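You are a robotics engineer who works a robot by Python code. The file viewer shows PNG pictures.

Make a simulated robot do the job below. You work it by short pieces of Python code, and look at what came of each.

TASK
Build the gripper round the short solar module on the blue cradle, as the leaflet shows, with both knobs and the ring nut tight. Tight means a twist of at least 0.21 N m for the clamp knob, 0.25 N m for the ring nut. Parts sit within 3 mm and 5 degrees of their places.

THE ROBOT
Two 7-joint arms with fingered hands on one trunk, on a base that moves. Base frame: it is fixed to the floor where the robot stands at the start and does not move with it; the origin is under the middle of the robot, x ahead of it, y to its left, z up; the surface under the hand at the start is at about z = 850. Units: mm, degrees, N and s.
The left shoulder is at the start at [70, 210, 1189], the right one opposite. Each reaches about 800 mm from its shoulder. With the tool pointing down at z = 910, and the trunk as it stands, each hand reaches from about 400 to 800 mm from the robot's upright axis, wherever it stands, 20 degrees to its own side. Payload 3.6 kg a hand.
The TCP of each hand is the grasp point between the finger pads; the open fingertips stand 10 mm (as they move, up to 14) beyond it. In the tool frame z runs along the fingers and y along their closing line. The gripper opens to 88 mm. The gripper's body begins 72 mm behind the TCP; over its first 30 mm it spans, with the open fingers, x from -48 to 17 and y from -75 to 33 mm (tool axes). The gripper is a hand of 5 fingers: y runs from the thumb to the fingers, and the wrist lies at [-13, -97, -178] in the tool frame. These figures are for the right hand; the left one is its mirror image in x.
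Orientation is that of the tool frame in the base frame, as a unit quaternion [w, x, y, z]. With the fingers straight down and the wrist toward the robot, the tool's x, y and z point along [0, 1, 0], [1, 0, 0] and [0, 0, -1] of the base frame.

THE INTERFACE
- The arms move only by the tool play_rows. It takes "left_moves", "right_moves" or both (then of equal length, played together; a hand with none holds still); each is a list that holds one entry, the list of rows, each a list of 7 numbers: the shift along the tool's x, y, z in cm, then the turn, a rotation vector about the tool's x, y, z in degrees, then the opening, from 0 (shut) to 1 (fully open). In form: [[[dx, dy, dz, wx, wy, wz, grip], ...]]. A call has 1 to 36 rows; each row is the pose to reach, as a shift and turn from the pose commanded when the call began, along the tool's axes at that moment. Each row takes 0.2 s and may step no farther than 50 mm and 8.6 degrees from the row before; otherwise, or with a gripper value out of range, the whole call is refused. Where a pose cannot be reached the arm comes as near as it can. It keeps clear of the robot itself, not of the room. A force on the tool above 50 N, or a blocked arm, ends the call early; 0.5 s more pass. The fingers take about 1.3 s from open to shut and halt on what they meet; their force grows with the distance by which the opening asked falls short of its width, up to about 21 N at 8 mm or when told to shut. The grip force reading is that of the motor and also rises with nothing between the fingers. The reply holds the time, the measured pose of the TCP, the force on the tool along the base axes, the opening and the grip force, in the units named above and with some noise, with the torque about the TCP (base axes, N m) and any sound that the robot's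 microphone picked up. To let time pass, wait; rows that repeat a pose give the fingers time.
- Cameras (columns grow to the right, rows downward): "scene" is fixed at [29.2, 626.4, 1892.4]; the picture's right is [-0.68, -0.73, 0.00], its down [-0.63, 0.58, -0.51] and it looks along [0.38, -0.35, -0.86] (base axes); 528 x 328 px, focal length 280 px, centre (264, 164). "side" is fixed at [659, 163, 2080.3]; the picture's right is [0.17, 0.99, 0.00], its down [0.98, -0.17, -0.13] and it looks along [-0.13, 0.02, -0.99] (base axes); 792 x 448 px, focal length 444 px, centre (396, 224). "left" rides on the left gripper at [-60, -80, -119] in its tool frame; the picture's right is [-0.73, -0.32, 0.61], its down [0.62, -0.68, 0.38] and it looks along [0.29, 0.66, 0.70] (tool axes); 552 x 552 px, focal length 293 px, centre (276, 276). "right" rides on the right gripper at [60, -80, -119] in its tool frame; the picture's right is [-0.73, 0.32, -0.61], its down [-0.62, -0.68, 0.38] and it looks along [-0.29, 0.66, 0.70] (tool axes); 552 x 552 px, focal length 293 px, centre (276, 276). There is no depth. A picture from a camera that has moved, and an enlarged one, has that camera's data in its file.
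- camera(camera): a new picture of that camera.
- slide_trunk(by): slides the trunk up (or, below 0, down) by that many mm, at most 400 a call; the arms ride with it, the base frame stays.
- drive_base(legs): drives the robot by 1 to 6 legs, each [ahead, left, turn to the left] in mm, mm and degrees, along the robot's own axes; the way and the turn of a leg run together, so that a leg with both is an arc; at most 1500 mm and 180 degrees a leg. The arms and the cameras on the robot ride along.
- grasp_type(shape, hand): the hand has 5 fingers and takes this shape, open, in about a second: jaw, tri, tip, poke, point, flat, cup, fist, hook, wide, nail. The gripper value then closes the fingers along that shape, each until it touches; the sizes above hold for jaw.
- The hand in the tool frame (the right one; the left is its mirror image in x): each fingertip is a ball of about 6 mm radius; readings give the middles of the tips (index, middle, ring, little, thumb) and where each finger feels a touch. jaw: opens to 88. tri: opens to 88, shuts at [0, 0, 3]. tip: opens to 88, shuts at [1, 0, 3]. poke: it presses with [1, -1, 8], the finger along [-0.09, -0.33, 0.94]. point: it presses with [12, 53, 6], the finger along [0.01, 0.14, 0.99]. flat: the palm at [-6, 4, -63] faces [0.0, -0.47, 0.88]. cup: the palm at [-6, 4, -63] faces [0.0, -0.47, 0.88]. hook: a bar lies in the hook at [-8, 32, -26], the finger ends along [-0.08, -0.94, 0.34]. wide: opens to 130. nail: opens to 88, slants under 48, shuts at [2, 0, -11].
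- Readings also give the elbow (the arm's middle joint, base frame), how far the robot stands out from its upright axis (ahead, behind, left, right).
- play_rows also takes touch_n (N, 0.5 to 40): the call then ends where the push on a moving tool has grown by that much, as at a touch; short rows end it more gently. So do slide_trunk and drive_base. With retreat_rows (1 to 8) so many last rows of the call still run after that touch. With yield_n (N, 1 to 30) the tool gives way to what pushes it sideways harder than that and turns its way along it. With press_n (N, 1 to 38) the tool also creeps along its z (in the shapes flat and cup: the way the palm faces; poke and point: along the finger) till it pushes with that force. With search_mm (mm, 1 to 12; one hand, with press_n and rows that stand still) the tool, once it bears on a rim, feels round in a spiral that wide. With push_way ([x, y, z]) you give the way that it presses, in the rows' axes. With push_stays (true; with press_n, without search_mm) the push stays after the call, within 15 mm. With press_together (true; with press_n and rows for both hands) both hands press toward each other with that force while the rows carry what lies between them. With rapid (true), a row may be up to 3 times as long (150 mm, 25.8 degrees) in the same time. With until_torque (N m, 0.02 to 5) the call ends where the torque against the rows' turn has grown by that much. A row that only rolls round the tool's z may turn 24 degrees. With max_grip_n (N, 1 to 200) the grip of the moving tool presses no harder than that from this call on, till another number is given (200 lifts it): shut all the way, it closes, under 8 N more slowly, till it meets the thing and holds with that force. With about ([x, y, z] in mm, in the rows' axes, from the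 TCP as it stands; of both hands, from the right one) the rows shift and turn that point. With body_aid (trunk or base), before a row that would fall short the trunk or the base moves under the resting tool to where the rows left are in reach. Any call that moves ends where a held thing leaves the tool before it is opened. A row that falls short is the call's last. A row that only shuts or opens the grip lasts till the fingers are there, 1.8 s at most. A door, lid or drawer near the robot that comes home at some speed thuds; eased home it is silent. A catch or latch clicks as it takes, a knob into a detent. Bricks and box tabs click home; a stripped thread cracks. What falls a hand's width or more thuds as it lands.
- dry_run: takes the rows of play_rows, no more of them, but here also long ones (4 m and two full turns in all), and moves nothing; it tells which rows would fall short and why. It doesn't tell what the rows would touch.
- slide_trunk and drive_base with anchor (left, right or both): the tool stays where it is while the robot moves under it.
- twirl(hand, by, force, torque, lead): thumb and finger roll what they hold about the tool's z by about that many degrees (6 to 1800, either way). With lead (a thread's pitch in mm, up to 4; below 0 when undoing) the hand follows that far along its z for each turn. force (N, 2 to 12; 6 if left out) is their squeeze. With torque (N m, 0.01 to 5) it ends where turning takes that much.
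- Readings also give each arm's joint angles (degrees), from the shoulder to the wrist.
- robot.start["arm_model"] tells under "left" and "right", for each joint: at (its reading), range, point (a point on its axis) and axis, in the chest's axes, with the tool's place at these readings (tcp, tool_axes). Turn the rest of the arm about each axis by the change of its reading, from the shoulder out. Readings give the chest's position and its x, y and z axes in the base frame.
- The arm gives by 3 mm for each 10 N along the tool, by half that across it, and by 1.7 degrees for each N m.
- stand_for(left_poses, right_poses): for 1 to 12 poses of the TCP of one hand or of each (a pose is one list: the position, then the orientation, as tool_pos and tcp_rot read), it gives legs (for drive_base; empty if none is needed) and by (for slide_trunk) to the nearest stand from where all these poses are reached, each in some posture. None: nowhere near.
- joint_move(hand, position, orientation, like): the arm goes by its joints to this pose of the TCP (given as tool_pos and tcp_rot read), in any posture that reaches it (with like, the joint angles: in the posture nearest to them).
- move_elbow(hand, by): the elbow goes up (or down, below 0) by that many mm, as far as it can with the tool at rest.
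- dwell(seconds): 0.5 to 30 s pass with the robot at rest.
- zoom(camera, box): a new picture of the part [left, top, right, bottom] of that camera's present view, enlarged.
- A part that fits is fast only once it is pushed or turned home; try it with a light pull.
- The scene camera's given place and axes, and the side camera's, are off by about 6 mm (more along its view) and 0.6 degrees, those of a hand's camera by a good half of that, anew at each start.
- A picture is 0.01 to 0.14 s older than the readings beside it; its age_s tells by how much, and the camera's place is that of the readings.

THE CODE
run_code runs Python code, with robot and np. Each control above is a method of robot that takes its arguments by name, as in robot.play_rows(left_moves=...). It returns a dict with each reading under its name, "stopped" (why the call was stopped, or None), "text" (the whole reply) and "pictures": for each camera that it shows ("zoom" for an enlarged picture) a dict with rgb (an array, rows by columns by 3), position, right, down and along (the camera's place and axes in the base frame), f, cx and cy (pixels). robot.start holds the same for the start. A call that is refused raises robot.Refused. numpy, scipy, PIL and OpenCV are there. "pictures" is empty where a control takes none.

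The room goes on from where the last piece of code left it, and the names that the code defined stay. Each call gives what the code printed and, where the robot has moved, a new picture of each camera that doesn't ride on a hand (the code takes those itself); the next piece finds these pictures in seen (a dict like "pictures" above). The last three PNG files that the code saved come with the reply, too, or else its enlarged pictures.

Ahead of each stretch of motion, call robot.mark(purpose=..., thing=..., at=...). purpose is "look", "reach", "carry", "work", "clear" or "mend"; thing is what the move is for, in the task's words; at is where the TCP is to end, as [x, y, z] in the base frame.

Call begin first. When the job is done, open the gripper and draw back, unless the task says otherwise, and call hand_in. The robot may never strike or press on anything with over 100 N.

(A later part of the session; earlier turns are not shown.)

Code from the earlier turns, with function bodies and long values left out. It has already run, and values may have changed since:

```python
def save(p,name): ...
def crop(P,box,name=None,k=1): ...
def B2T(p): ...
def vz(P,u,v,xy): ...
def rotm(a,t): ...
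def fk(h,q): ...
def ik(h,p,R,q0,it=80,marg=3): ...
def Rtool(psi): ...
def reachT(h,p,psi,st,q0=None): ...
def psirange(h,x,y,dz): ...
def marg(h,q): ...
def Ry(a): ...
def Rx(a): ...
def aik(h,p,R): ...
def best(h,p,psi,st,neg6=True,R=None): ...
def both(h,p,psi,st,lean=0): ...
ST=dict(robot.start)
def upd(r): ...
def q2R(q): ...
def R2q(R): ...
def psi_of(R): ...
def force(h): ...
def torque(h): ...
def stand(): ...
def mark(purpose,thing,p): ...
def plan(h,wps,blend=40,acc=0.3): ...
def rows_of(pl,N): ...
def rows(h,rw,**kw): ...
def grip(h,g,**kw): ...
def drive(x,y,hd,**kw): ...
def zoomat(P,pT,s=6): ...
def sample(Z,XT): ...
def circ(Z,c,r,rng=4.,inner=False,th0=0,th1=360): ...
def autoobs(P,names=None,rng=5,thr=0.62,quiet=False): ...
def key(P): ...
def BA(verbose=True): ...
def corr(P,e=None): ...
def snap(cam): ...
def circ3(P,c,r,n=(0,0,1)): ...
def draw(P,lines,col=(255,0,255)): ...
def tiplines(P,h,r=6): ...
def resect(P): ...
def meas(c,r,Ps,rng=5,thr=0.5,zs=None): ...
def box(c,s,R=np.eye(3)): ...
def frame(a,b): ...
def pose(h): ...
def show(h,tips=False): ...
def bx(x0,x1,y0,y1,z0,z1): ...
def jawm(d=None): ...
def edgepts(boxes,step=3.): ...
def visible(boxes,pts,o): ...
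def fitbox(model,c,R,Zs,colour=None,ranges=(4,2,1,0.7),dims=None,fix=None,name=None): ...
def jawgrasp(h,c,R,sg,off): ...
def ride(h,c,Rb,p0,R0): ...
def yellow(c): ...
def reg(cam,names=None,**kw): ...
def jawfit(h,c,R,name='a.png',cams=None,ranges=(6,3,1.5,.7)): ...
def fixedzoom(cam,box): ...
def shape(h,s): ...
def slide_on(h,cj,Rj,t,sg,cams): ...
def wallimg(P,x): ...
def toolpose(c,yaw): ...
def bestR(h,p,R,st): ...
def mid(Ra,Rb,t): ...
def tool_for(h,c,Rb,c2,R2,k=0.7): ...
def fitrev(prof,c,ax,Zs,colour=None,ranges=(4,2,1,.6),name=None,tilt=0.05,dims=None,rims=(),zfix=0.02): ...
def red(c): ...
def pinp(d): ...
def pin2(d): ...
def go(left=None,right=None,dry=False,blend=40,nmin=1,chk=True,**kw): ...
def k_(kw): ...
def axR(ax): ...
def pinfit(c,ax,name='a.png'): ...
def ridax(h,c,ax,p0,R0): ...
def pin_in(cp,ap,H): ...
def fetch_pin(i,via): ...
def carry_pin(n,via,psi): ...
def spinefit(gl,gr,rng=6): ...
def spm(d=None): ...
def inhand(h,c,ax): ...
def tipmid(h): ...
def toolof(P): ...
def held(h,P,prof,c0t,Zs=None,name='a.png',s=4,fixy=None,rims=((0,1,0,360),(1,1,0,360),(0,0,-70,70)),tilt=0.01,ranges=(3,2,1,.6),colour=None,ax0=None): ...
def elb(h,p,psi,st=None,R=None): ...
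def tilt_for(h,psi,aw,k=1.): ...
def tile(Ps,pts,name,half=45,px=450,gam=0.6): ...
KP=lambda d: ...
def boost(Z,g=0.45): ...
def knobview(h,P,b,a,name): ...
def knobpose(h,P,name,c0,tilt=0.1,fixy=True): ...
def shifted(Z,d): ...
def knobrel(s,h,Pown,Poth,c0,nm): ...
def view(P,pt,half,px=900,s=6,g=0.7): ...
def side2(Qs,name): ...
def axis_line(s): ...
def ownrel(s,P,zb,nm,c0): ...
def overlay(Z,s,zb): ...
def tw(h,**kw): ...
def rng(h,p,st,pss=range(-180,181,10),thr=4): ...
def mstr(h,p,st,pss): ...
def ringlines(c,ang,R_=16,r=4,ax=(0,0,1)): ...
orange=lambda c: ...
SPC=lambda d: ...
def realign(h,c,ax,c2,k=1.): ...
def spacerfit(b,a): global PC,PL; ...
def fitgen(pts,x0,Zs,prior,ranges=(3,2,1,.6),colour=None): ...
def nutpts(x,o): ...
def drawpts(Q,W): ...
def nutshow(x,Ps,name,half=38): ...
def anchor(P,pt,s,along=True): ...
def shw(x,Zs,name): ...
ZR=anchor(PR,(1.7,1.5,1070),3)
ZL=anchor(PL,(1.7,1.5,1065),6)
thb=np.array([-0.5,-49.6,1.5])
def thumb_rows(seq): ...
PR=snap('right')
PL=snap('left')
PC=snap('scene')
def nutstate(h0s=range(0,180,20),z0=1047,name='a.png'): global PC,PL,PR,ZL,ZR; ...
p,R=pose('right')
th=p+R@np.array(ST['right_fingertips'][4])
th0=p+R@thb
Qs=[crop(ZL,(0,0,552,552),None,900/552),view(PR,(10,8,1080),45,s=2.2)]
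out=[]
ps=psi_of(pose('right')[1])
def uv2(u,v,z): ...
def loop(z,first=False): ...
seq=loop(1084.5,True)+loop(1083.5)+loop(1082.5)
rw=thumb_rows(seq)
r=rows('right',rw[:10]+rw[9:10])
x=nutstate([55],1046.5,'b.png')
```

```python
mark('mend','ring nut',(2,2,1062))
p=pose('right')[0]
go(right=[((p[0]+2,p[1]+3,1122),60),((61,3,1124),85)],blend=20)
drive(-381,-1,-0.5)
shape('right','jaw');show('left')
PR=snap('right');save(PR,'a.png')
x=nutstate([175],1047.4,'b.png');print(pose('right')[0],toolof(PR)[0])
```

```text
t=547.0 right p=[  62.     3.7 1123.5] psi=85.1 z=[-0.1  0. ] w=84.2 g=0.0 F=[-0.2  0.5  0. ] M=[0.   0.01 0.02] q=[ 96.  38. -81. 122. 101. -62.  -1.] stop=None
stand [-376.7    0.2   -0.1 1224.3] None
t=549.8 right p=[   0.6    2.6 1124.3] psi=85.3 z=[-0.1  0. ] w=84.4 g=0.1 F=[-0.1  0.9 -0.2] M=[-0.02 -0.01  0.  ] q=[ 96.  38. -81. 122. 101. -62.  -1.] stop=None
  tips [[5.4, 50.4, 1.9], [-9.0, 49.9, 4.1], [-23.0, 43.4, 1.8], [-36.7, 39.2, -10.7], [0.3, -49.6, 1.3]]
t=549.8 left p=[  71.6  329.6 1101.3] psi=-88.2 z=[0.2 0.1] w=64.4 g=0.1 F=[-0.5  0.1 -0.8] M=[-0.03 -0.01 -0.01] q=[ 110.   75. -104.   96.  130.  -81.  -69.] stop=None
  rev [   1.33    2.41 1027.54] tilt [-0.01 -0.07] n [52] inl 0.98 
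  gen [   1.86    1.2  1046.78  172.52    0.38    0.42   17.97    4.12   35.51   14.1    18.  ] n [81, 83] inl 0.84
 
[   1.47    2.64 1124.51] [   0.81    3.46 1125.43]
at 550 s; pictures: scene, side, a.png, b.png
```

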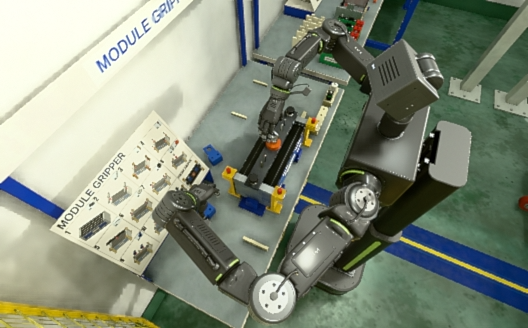

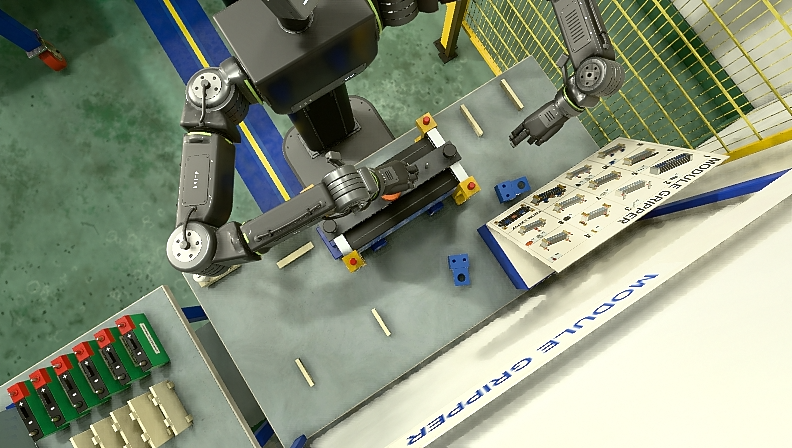

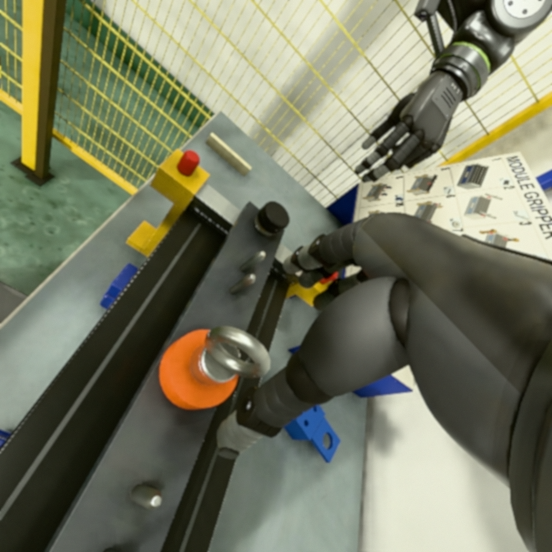

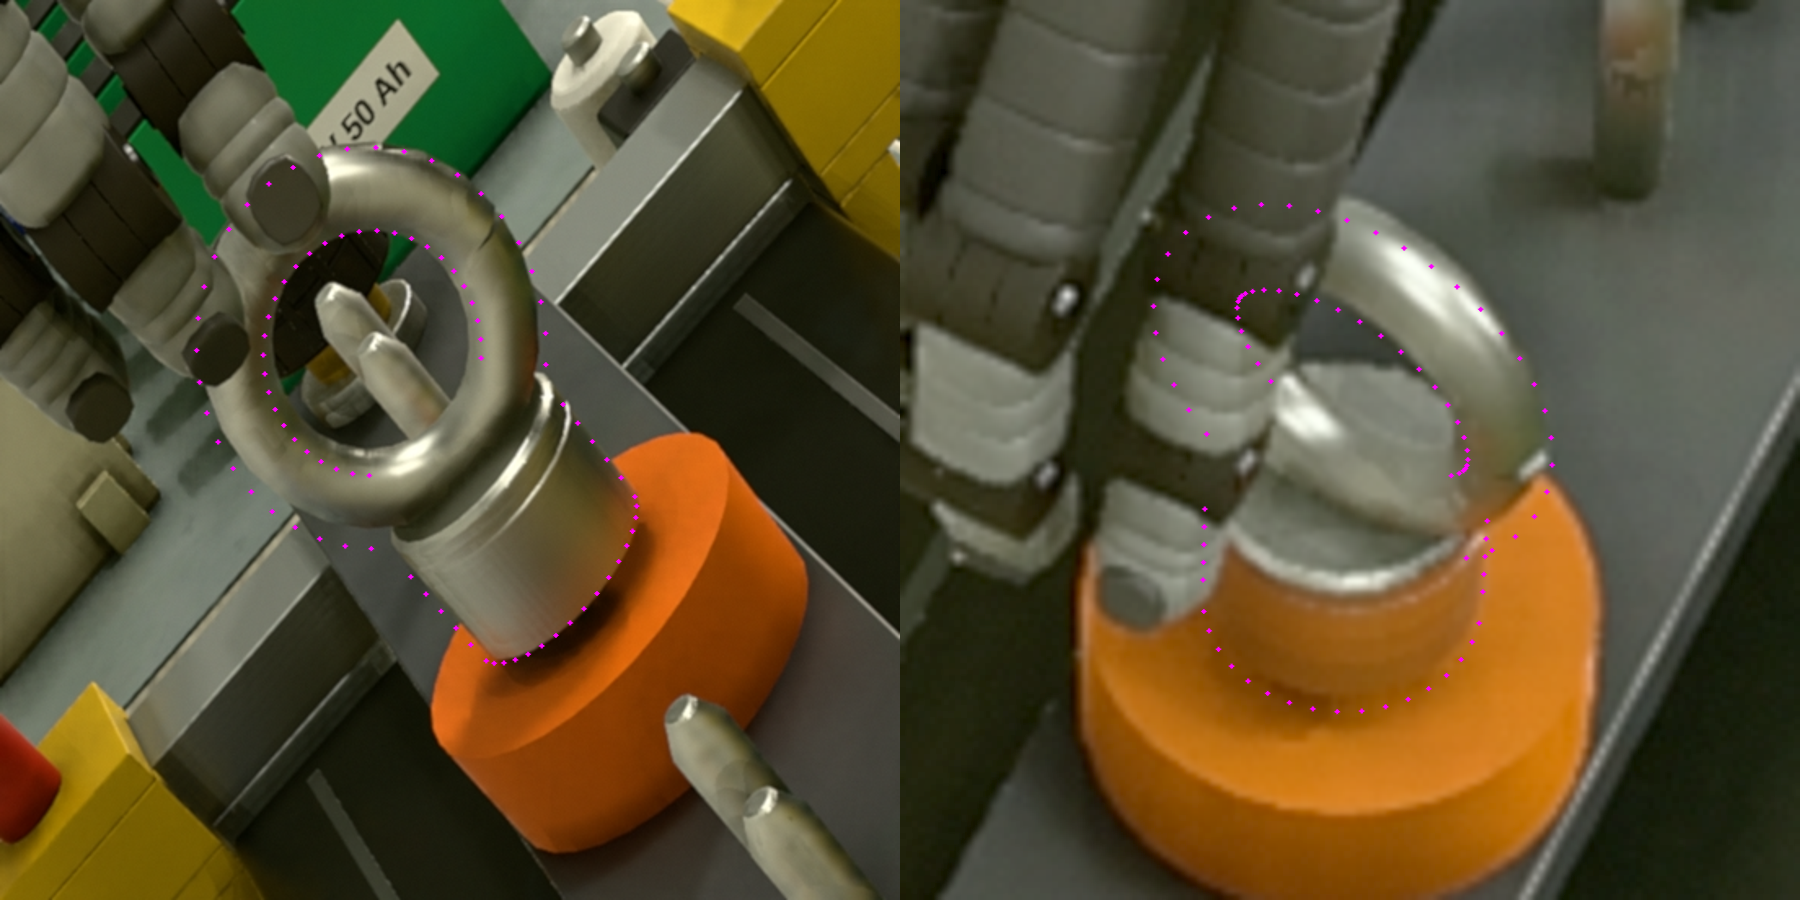

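```python
AXN=np.array([1.7,1.3]);ab=np.array([-1,-1.3,0]);ps0=83
t=np.array([*AXN,1060.5])-Rtool(ps0)@ab
go(right=[(t,ps0,0.56,0.6)],touch_n=6)
for tot in(113,123,133,-67,-77):
    n=int(abs(tot)/12)+1
    try: print(tot,robot.dry_run(right_moves=[[[0,0,0,0,0,tot*(i+1)/n,0.56] for i in range(n)]],about=list(map(float,ab)))['text'].split('\n')[0])
    except Exception as e: print(tot,e)
PR=snap('right');save(view(PR,(1.7,1.5,1070),50,s=2.5),'a.png')
```

```text
t=553.0 right p=[   1.4    1.9 1061.6] psi=83.2 z=[0. 0.] w=48.7 g=0.1 F=[-0.1 -0.2 -0.1] M=[-0.01  0.04 -0.04] q=[ 89.  39. -86. 125.  90. -56.   2.] stop=None
113 every row is in reach
123 every row is in reach
133 every row is in reach
-67 every row is in reach
-77 every row is in reach
at 553 s; pictures: scene, side, a.png
```

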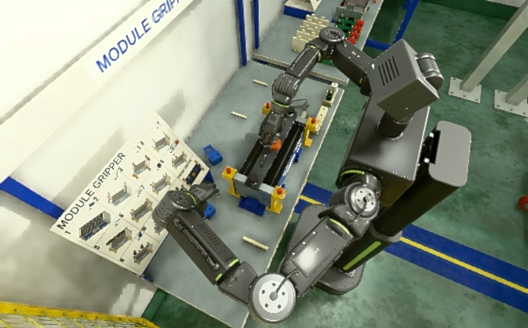

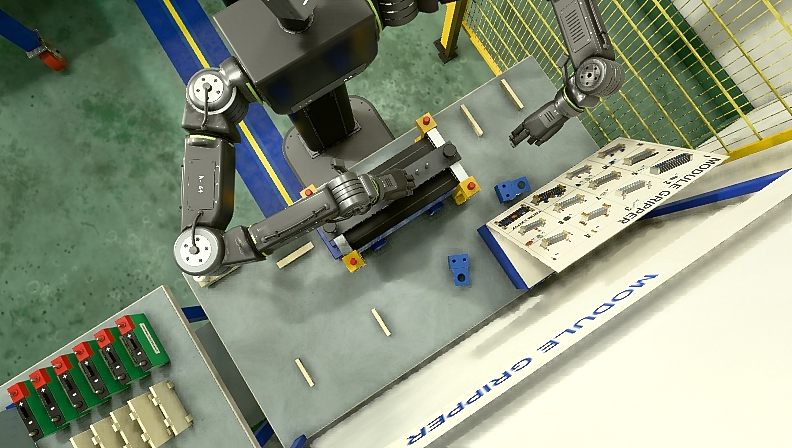

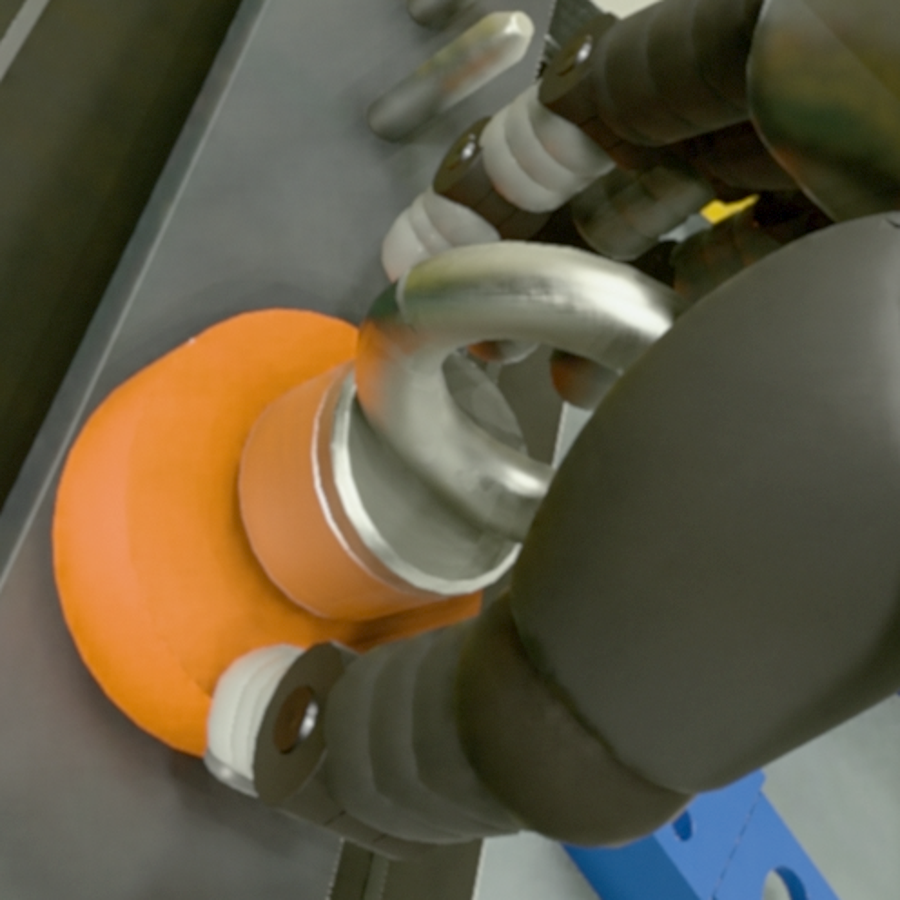

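```python
def turn(tot,g,dz=0,step=10.,**kw):
    n=int(np.ceil(abs(tot)/step))+1
    v=np.ones(n);v[0]=v[-1]=0.5;t=np.cumsum(v)/v.sum()
    return rows('right',[[0,0,dz/10*k,0,0,tot*k,g] for k in t],about=list(map(float,ab)),**kw)
mark('work','ring nut',(1.7,1.5,1060))
grip('right',0,max_grip_n=12)
try: r=turn(118,0,0.6,until_torque=0.2)
except robot.Refused as e: print(e);r=turn(118,0,0.6,8.4,until_torque=0.2)
print(B2T(ST['right_elbow']))
PL=snap('left');ZL=anchor(PL,(1.7,1.5,1070),6);PR=snap('right');side2([crop(ZL,(0,0,552,552),None,900/552),view(PR,(1.7,1.5,1070),50,s=2.5)],'a.png')
```

```text
t=555.0 right p=[   1.2    1.7 1061.5] psi=83.2 z=[0. 0.] w=18.6 g=8.6 F=[-1.  -0.8 -0.3] M=[0.03 0.02 0.02] q=[ 89.  39. -86. 125.  90. -56.   2.] stop=None
  tips [[5.2, 15.0, 2.4], [-10.3, 13.8, 3.4], [-23.0, 8.4, 0.4], [-34.9, 9.7, -10.0], [-0.1, -18.7, 1.9]]
  > right_mean force: [-0.03, -0.15, 0.15]
  > right_touch: [[2.7, 10.9, 2.3], [-7.5, 11.2, 2.8], -, -, [0.4, -14.3, 1.8]]
t=558.1 right p=[   3.     1.  1060.2] psi=-34.7 z=[0.1 0.1] w=17.2 g=12.0 F=[-0.1 -2.8  2.1] M=[-0.04 -0.01  0.05] q=[ 134.   -1. -120.  122.   95.  -76.  147.] stop=None
  tips [[5.2, 15.0, 2.4], [-10.2, 15.2, 3.9], [-23.0, 8.4, 0.4], [-34.9, 9.7, -10.0], [0.3, -17.9, 2.9]]
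  > right_touch: [[2.6, 11.9, 3.8], [-7.3, 11.7, 3.4], -, -, [0.0, -14.0, 3.2]]
[ -79.06 -178.48 1424.8 ]
  rev [   1.28    1.73 1027.36] tilt [-0.02 -0.19] n [48] inl 1.0
at 558 s; pictures: scene, side, a.png
```

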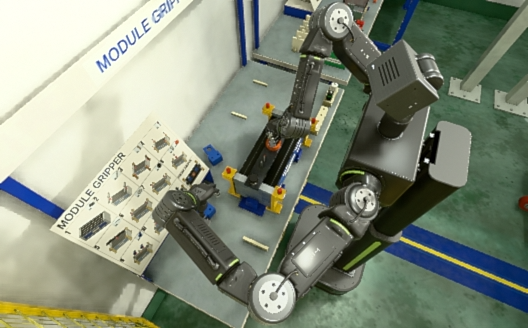

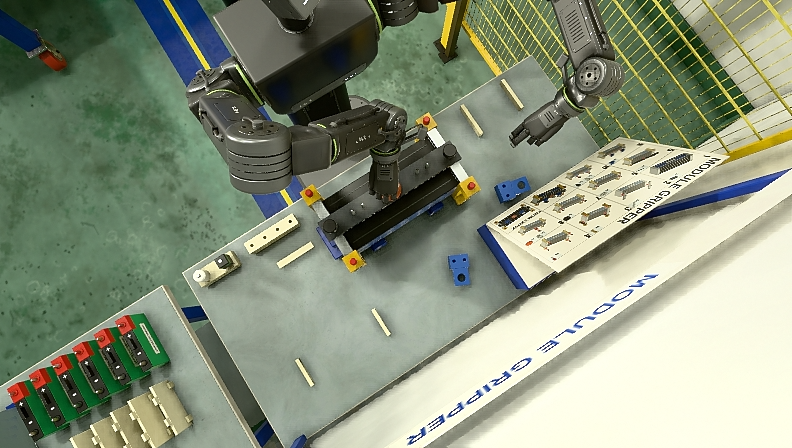

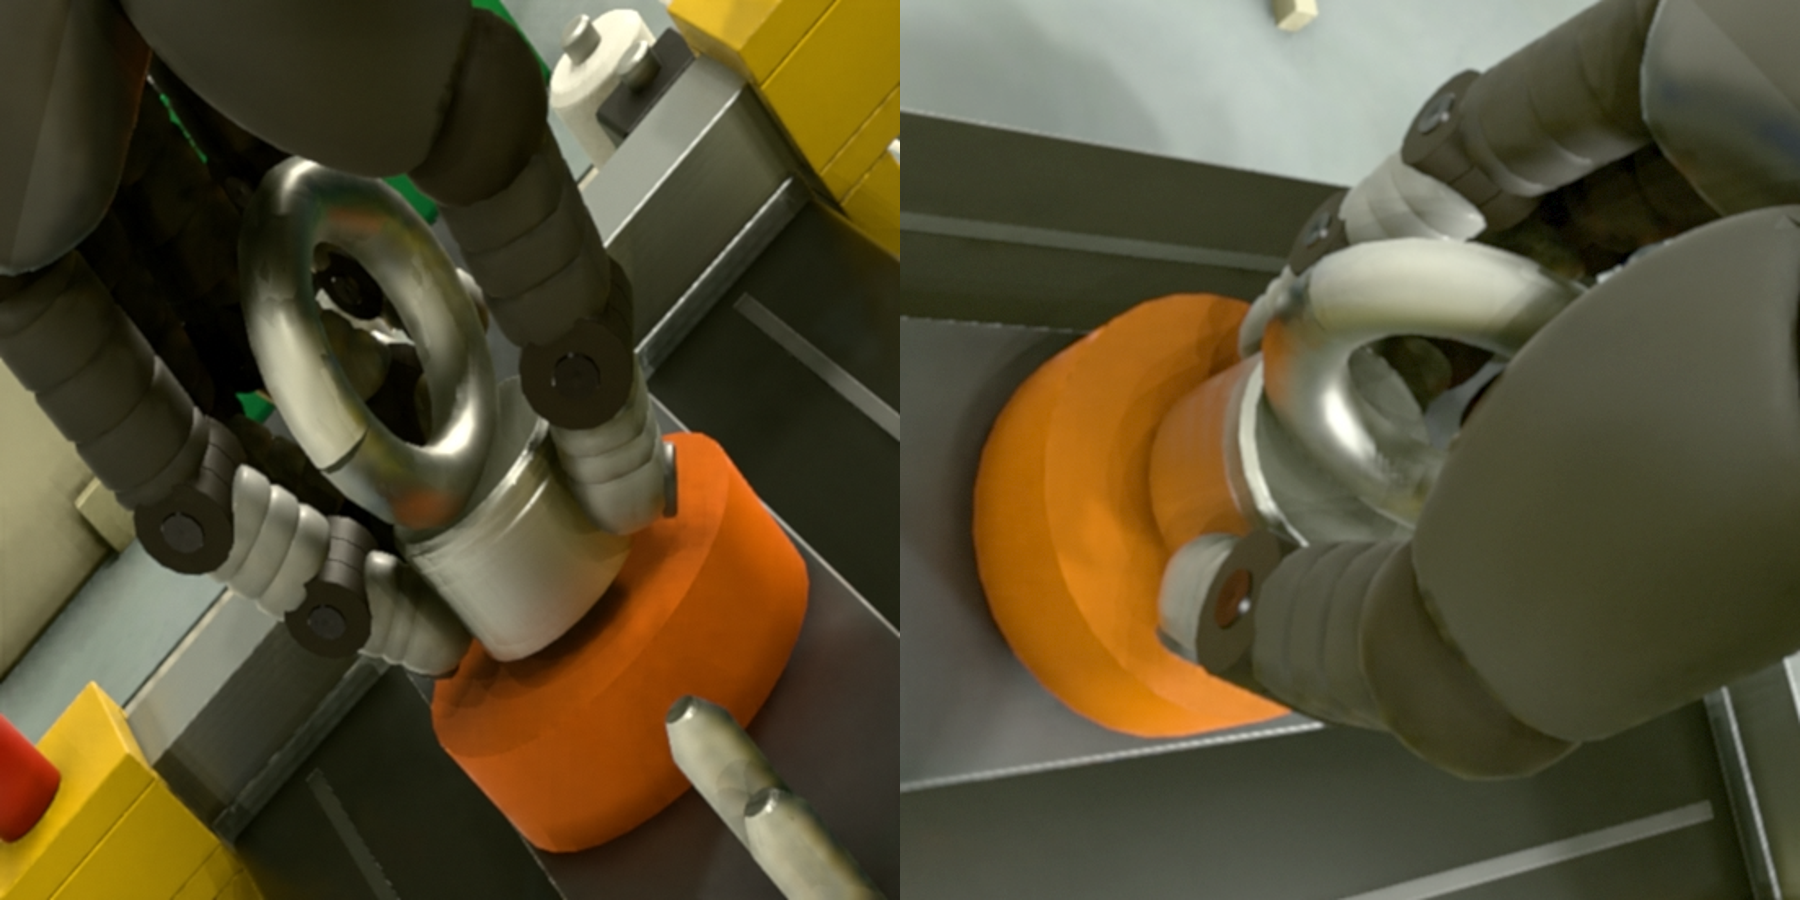

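```python
def basez():
    global PL,ZL
    import io,contextlib
    with contextlib.redirect_stdout(io.StringIO()):
        PL=snap('left');ZL=anchor(PL,(1.7,1.5,1050),6)
        c,ax=fitrev([(14,0,14,8)],(1.7,1.5,1046),(0,0,1),[ZL],None,(2.5,1.5,1,.6),None,tilt=3,rims=[(0,0,-70,70)],zfix=0.02)
    o=B2T(corr(ZL)['position']);d=c-o;c=o+d*(1.5-o[1])/d[1];return c
def stroke(dz=0.8):
    grip('right',0.6)
    turn(-180,0.6,0,15)
    grip('right',0)
    r=turn(180,0,dz,11,until_torque=0.18);print('   base',basez());return r
print('   base',basez())
r=stroke()
ims=[crop(ZL,(126,126,426,426),None,3)]
if not r['stopped']: r=stroke()
ims.append(crop(ZL,(126,126,426,426),None,3));side2(ims,'a.png')
```

```text
base [   0.48    1.5  1046.34]
t=559.6 right p=[   2.8    1.4 1060.2] psi=-34.7 z=[0.1 0.1] w=53.6 g=0.1 F=[ 0.2  0.1 -0.1] M=[-0.    0.02  0.02] q=[ 134.   -1. -120.  123.   95.  -76.  147.] stop=None
  tips [[4.6, 31.7, 3.9], [-8.8, 32.8, 2.7], [-22.5, 32.7, 0.6], [-35.0, 34.8, -10.0], [0.4, -33.7, 2.5]]
  > right_mean force: [0.62, -0.65, 0.44]
t=562.9 right p=[  -0.1    2.3 1060.3] psi=144.8 z=[-0.2 -0.1] w=54.4 g=0.1 F=[-0.1  0.2  0.7] M=[-0.02  0.03  0.03] q=[ 101.   25. -101.  100.  136.  -72.  -80.] stop=None
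  tips [[4.6, 31.7, 3.9], [-8.8, 32.8, 2.7], [-22.5, 32.7, 0.6], [-36.5, 33.6, -9.3], [0.4, -33.7, 2.5]]
t=565.1 right p=[   0.3    2.2 1060.3] psi=144.7 z=[-0.2 -0.1] w=14.8 g=11.9 F=[ 1.7 -0.3  0.6] M=[-0.03  0.   -0.03] q=[ 101.   25. -101.  100.  136.  -72.  -80.] stop=None
  tips [[5.6, 14.1, 3.7], [-8.8, 12.0, 3.1], [-22.6, 4.8, 0.3], [-36.1, 6.8, -9.9], [-0.5, -19.7, 2.8]]
  > right_mean force: [0.11, -0.07, 0.25]
  > right_touch: [[2.7, 11.7, 4.3], [-6.8, 9.5, 3.3], -, -, [-0.8, -16.2, 3.0]]
t=569.2 right p=[   2.4    0.4 1059.3] psi=-35.1 z=[0.2 0.4] w=13.1 g=11.8 F=[-0.  -7.3  1.9] M=[ 0.03 -0.04  0.04] q=[ 134.   -1. -120.  123.   95.  -76.  147.] stop=None
  tips [[5.8, 15.4, 5.7], [-10.1, 13.3, 3.7], [-22.6, 4.8, 0.3], [-36.3, 6.2, -10.7], [1.0, -17.1, 2.9]]
  > right_touch: [[4.5, 12.6, 4.9], [-8.3, 9.8, 4.5], -, -, [1.5, -14.2, 2.9]]
   base [   1.34    1.5  1045.39]
t=571.5 right p=[   2.9    0.2 1059.3] psi=-35.3 z=[0.4 0.3] w=53.3 g=0.0 F=[ 0.7 -0.5  0.9] M=[0.02 0.02 0.01] q=[ 134.   -1. -120.  123.   94.  -76.  148.] stop=None
  tips [[4.8, 31.6, 4.5], [-8.7, 33.1, 2.6], [-22.6, 33.0, 0.0], [-36.2, 33.6, -9.6], [1.0, -33.8, 2.8]]
  > right_mean force: [0.3, -1.09, 0.57]
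t=574.7 right p=[  -1.1    1.6 1059.3] psi=145.1 z=[-0.1  0.2] w=53.8 g=0.1 F=[ 0.  -0.4  0.7] M=[-0.01  0.02  0.  ] q=[ 101.   25. -101.  101.  136.  -72.  -80.] stop=None
  tips [[4.8, 31.6, 4.5], [-8.7, 33.1, 2.6], [-22.6, 33.0, 0.0], [-36.2, 33.6, -9.6], [1.0, -33.8, 2.8]]
t=576.9 right p=[  -0.9    1.3 1059.2] psi=144.9 z=[-0.   0.1] w=17.0 g=8.6 F=[ 0.2 -1.   0. ] M=[-0.01  0.04  0.01] q=[ 101.   25. -102.  101.  136.  -72.  -80.] stop=None
  tips [[5.0, 13.6, 4.2], [-9.5, 14.1, 3.4], [-22.8, 6.9, -0.5], [-35.3, 8.6, -9.3], [-0.3, -20.0, 3.0]]
  > right_mean force: [0.01, -0.18, 0.1]
  > right_touch: [[3.7, 10.7, 4.2], [-7.4, 9.5, 2.9], -, -, [-0.2, -15.8, 2.9]]
t=581.0 right p=[   3.7   -1.1 1058.1] psi=-34.5 z=[0.3 0.2] w=17.1 g=11.7 F=[-2.9 -4.3 -0.3] M=[ 0.   -0.02  0.07] q=[ 134.   -1. -120.  123.   94.  -75.  147.] stop=None
  tips [[5.8, 14.0, 3.9], [-9.5, 14.1, 3.4], [-22.8, 6.9, -0.5], [-35.3, 8.6, -9.3], [0.2, -19.2, 2.6]]
  > right_touch: [[4.8, 10.6, 3.9], [-7.3, 9.5, 3.4], -, -, [0.2, -15.4, 1.5]]
   base [   1.32    1.5  1044.75]
at 581 s; pictures: scene, side, a.png
```

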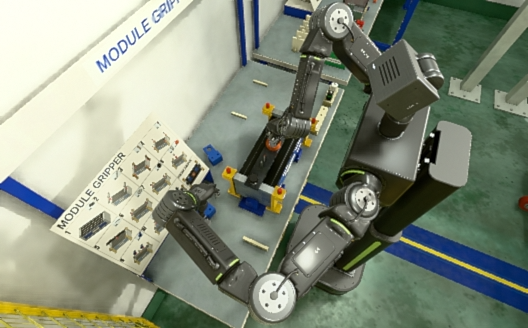

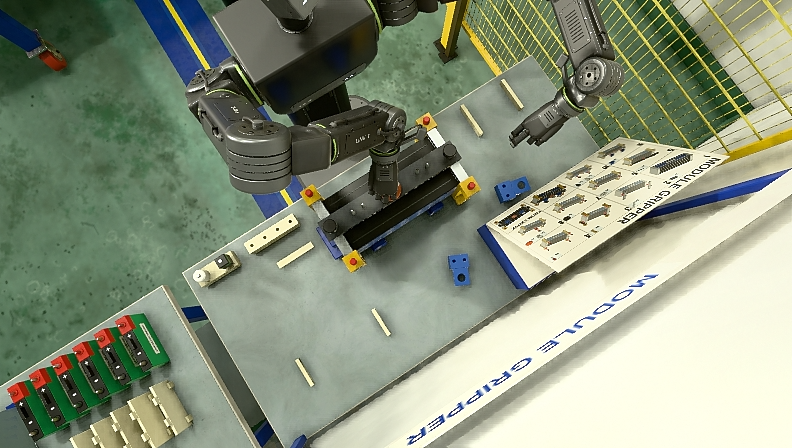

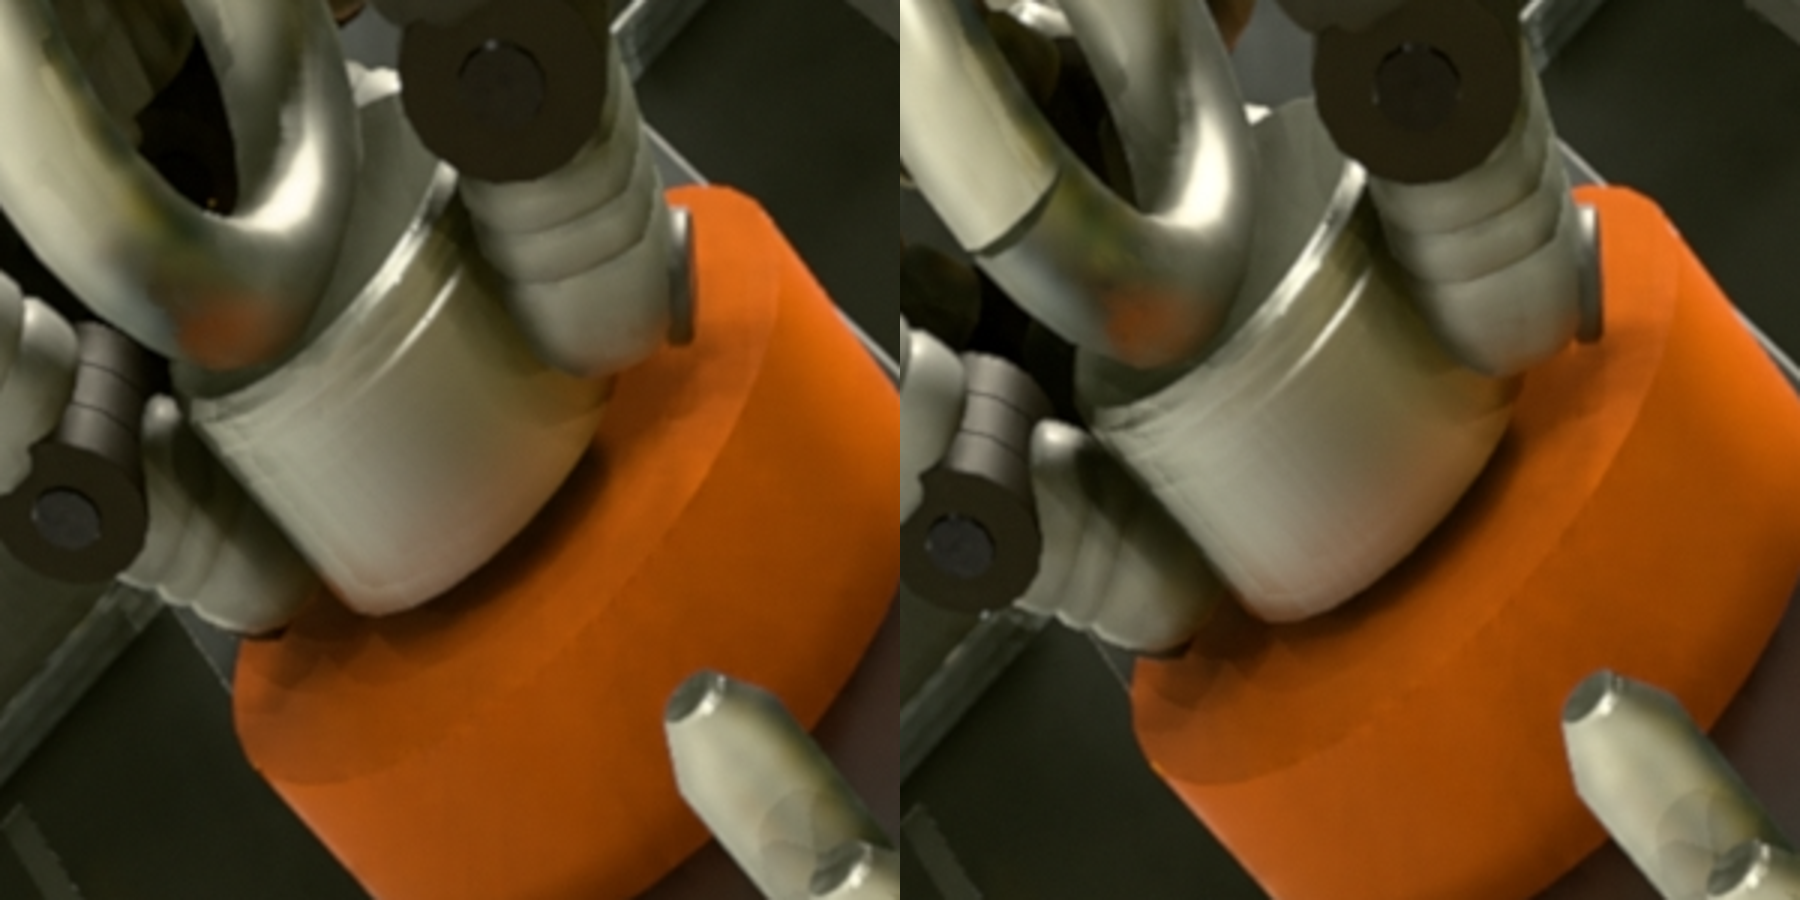

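```python
def stroke(dz=0.75,newab=None):
    global ab
    grip('right',0.6)
    turn(-180,0.6,0,15)
    grip('right',0)
    if newab is not None: ab=np.array(newab)
    r=turn(180,0,dz,10,until_torque=0.15);print('   base',basez());return r
r=stroke(newab=[-1.3,-2.1,0])
ims=[crop(ZL,(126,126,426,426),None,3)]
if not r['stopped']: r=stroke()
ims.append(crop(ZL,(126,126,426,426),None,3));side2(ims,'a.png')
```

```text
t=582.9 right p=[   3.6    1.2 1058.4] psi=-34.6 z=[0.2 0.2] w=53.0 g=0.0 F=[ 0.1 -0.   0. ] M=[ 0.01 -0.02  0.01] q=[ 134.   -1. -120.  123.   94.  -76.  147.] stop=None
  tips [[4.6, 32.1, 3.3], [-9.1, 32.2, 3.0], [-22.6, 32.6, 0.0], [-35.3, 35.4, -10.5], [0.4, -33.1, 2.9]]
  > right_mean force: [-0.83, -1.23, 0.47]
t=586.1 right p=[   0.2    2.  1059.2] psi=145.0 z=[-0.3  0. ] w=53.5 g=0.0 F=[ 0.2  0.7 -0.5] M=[ 0.01 -0.    0.01] q=[ 101.   25. -102.  100.  136.  -72.  -80.] stop=None
  tips [[4.6, 32.1, 3.3], [-9.1, 32.2, 3.0], [-22.6, 32.6, 0.0], [-35.3, 35.4, -10.5], [0.4, -33.1, 2.9]]
t=588.2 right p=[   0.7    1.8 1057.7] psi=144.7 z=[-0.3  0. ] w=18.4 g=10.9 F=[ 1.3 -1.   0.4] M=[-0.01  0.02  0.01] q=[ 101.   25. -102.  100.  136.  -72.  -80.] stop=None
  tips [[5.0, 14.6, 4.1], [-9.8, 12.5, 3.0], [-22.5, 7.3, 0.6], [-36.0, 9.6, -9.8], [-0.9, -19.4, 1.7]]
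  > right_mean force: [0.1, -0.03, 0.17]
  > right_touch: [[4.5, 10.6, 3.4], [-8.4, 9.0, 3.2], -, -, [0.1, -15.2, 2.0]]
t=592.5 right p=[   3.4   -1.2 1057.4] psi=-34.5 z=[-0.3  0.2] w=16.0 g=11.7 F=[-3.8 -6.5  0.2] M=[-0.03  0.    0.08] q=[ 135.   -2. -121.  122.   95.  -74.  146.] stop=None
  tips [[4.2, 14.1, 3.3], [-10.1, 12.9, 2.1], [-22.8, 7.6, 0.0], [-36.0, 9.6, -9.8], [-0.6, -19.5, 2.8]]
  > right_touch: [[3.7, 10.3, 3.0], [-8.7, 9.3, 3.1], -, -, [0.8, -14.9, 2.7]]
   base [   1.41    1.5  1044.07]
t=594.5 right p=[   4.     0.4 1057. ] psi=-34.7 z=[-0.2 -0.1] w=56.0 g=0.1 F=[-0.1 -0.2 -0.5] M=[0.   0.   0.01] q=[ 135.   -1. -121.  122.   95.  -74.  146.] stop=None
  tips [[5.2, 31.7, 4.3], [-10.2, 31.2, 3.6], [-23.5, 32.8, 0.1], [-35.3, 34.7, -9.8], [-0.1, -34.4, 3.3]]
  > right_mean force: [-0.54, -1.46, 0.54]
t=597.7 right p=[   0.9    0.7 1056.7] psi=145.2 z=[-0.2  0.2] w=56.1 g=0.0 F=[-0.2 -0.1  0.5] M=[-0.03 -0.01 -0.01] q=[ 101.   25. -101.  100.  135.  -73.  -80.] stop=None
  tips [[5.2, 31.7, 4.3], [-10.2, 31.2, 3.6], [-23.5, 32.8, 0.1], [-35.3, 34.7, -9.8], [-0.1, -34.4, 3.3]]
t=599.8 right p=[  -0.1    1.9 1057.3] psi=145.1 z=[-0.3  0.2] w=15.6 g=12.4 F=[ 1.1  1.1 -0.4] M=[ 0.03  0.02 -0.03] q=[ 101.   25. -101.  100.  135.  -73.  -80.] stop=None
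  tips [[5.5, 14.1, 3.4], [-8.9, 12.6, 3.9], [-23.7, 5.2, -0.2], [-35.7, 8.1, -9.9], [0.4, -19.4, 2.3]]
  > right_mean force: [-0.11, 0.18, 0.09]
  > right_touch: [[5.2, 11.0, 3.4], [-6.2, 9.5, 3.9], -, -, [0.0, -15.8, 2.3]]
t=604.1 right p=[   4.1    0.1 1056.9] psi=-34.9 z=[ 0.4 -0. ] w=14.5 g=11.9 F=[-1.1 -4.4  1.7] M=[-0.03  0.02  0.05] q=[ 134.   -1. -120.  122.   94.  -75.  147.] stop=None
  tips [[5.7, 13.6, 4.5], [-10.1, 11.6, 4.1], [-22.7, 4.9, -0.1], [-36.1, 7.5, -10.4], [0.4, -19.4, 2.3]]
  > right_touch: [[4.1, 11.3, 3.9], [-8.2, 8.6, 3.6], -, -, [0.0, -14.7, 2.0]]
   base [   3.14    1.5  1044.43]
at 604 s; pictures: scene, side, a.png
```

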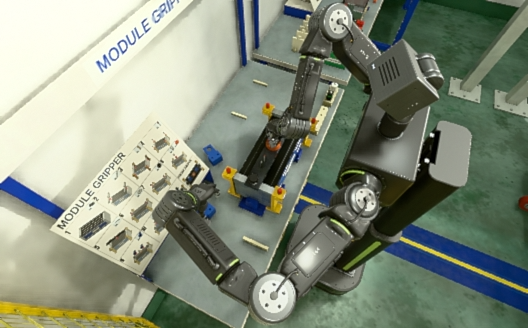

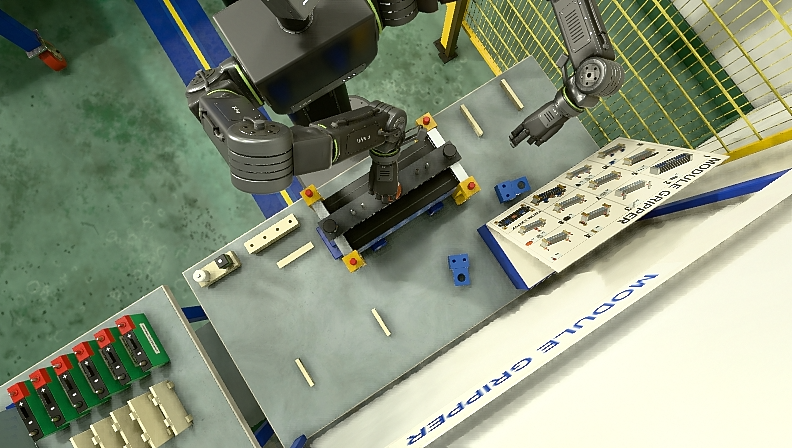

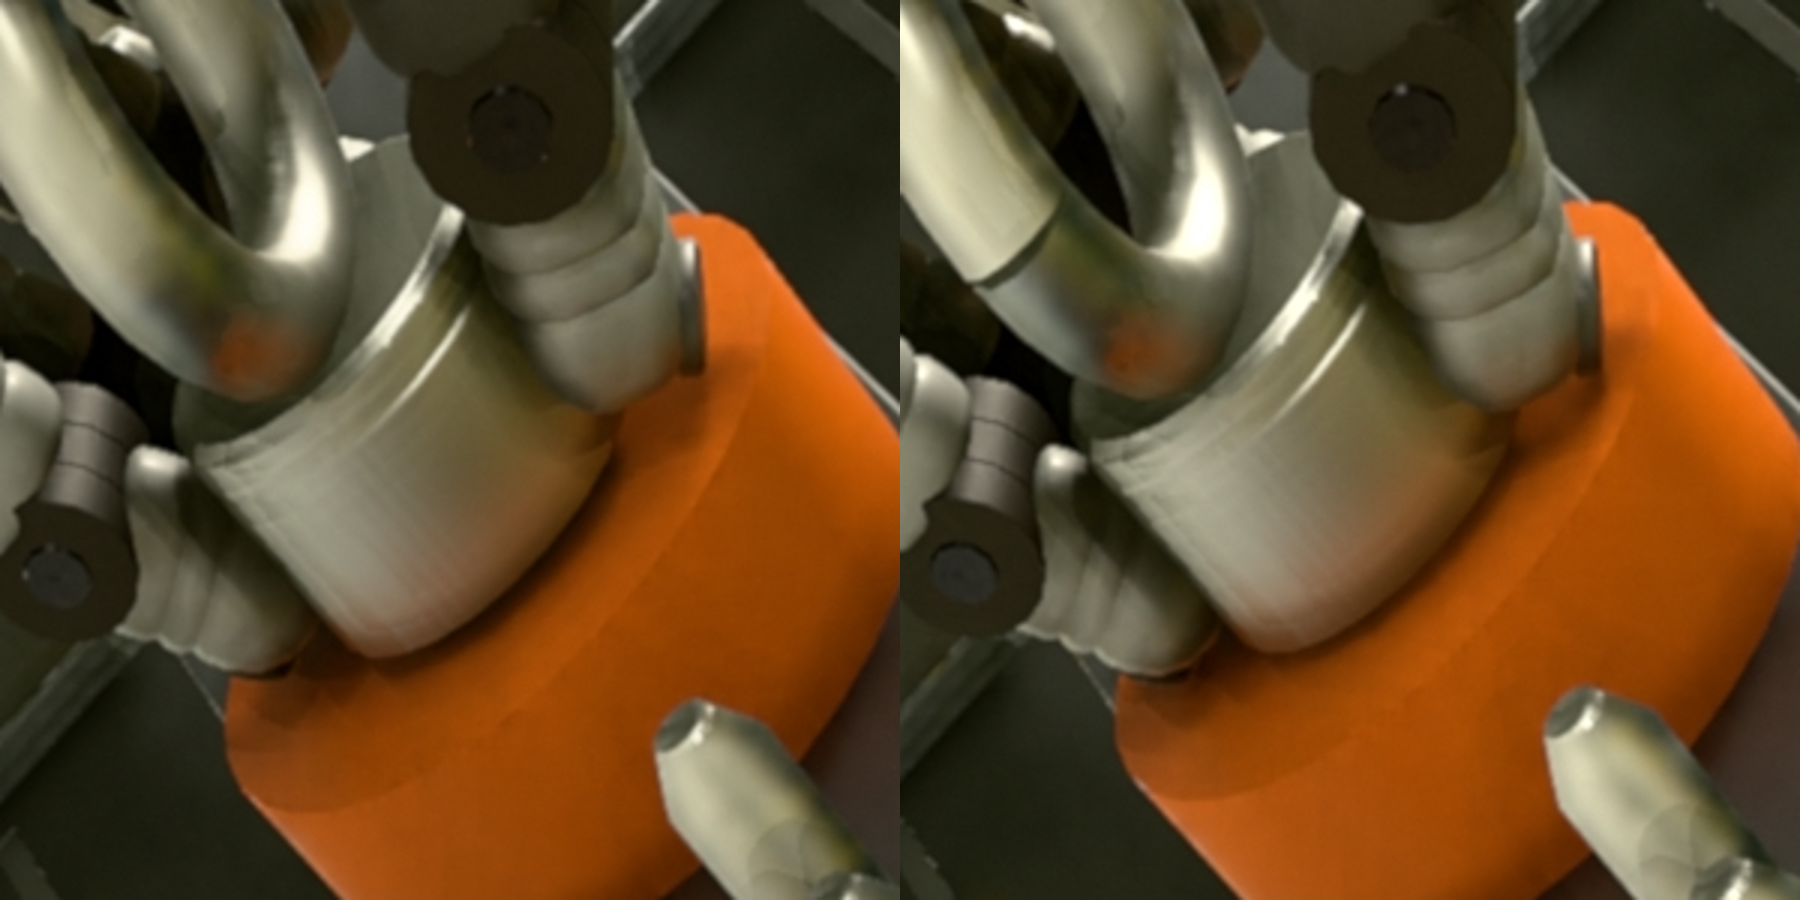

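```python
def stroke(dz=0.75,step=7):
    grip('right',0.6)
    turn(-180,0.6,0,15)
    grip('right',0)
    r=turn(180,0,dz,step,until_torque=0.15);return r
r=stroke();print(basez())
ims=[crop(ZL,(126,126,426,426),None,3)];PR=snap('right');ims.append(view(PR,(1.7,1.5,1060),50,s=2.5));side2(ims,'a.png')
```

```text
t=606.3 right p=[   4.2    0.4 1057. ] psi=-34.9 z=[ 0.3 -0. ] w=52.5 g=0.1 F=[ 0.1 -0.1  0.6] M=[0.   0.01 0.02] q=[ 134.   -1. -120.  123.   94.  -76.  147.] stop=None
  tips [[4.8, 32.8, 3.8], [-8.8, 31.7, 3.0], [-22.9, 31.6, 0.8], [-35.3, 34.6, -9.7], [0.2, -33.0, 2.0]]
  > right_mean force: [-0.16, -1.08, 0.81]
t=609.5 right p=[  -0.2    1.1 1057.1] psi=145.0 z=[-0.1  0.1] w=52.5 g=0.0 F=[-0.8  0.7 -0.4] M=[0. 0. 0.] q=[ 101.   25. -102.  100.  136.  -72.  -80.] stop=None
  tips [[4.8, 32.8, 3.8], [-8.8, 31.7, 3.0], [-22.9, 31.6, 0.8], [-36.5, 36.3, -10.1], [0.2, -33.0, 2.0]]
t=611.8 right p=[   0.2    1.  1056.7] psi=144.9 z=[-0.1 -0. ] w=18.1 g=11.3 F=[0.5 0.2 0.7] M=[-0.01 -0.03 -0.01] q=[ 101.   25. -102.  100.  136.  -72.  -80.] stop=None
  tips [[5.4, 13.1, 2.4], [-8.6, 12.9, 2.8], [-23.2, 7.4, -0.2], [-36.1, 8.2, -10.3], [-0.5, -20.3, 2.5]]
  > right_mean force: [0.01, 0.13, -0.01]
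  > right_touch: [[4.2, 10.7, 2.7], [-8.1, 9.1, 3.2], -, -, [0.4, -15.8, 2.2]]
t=617.6 right p=[   4.6   -0.7 1056.4] psi=-34.6 z=[ 0.3 -0. ] w=16.7 g=12.0 F=[-2.6 -3.3  0.5] M=[-0.02  0.04  0.05] q=[ 134.   -2. -121.  123.   94.  -74.  147.] stop=None
  tips [[5.4, 13.1, 2.4], [-9.6, 12.7, 3.3], [-23.5, 6.8, -0.1], [-36.1, 8.2, -10.3], [1.0, -19.8, 3.1]]
  > right_touch: [[4.7, 9.5, 3.3], [-7.8, 9.4, 4.1], -, -, [-0.3, -15.7, 2.1]]
[   2.95    1.5  1044.5 ]
at 618 s; pictures: scene, side, a.png
```

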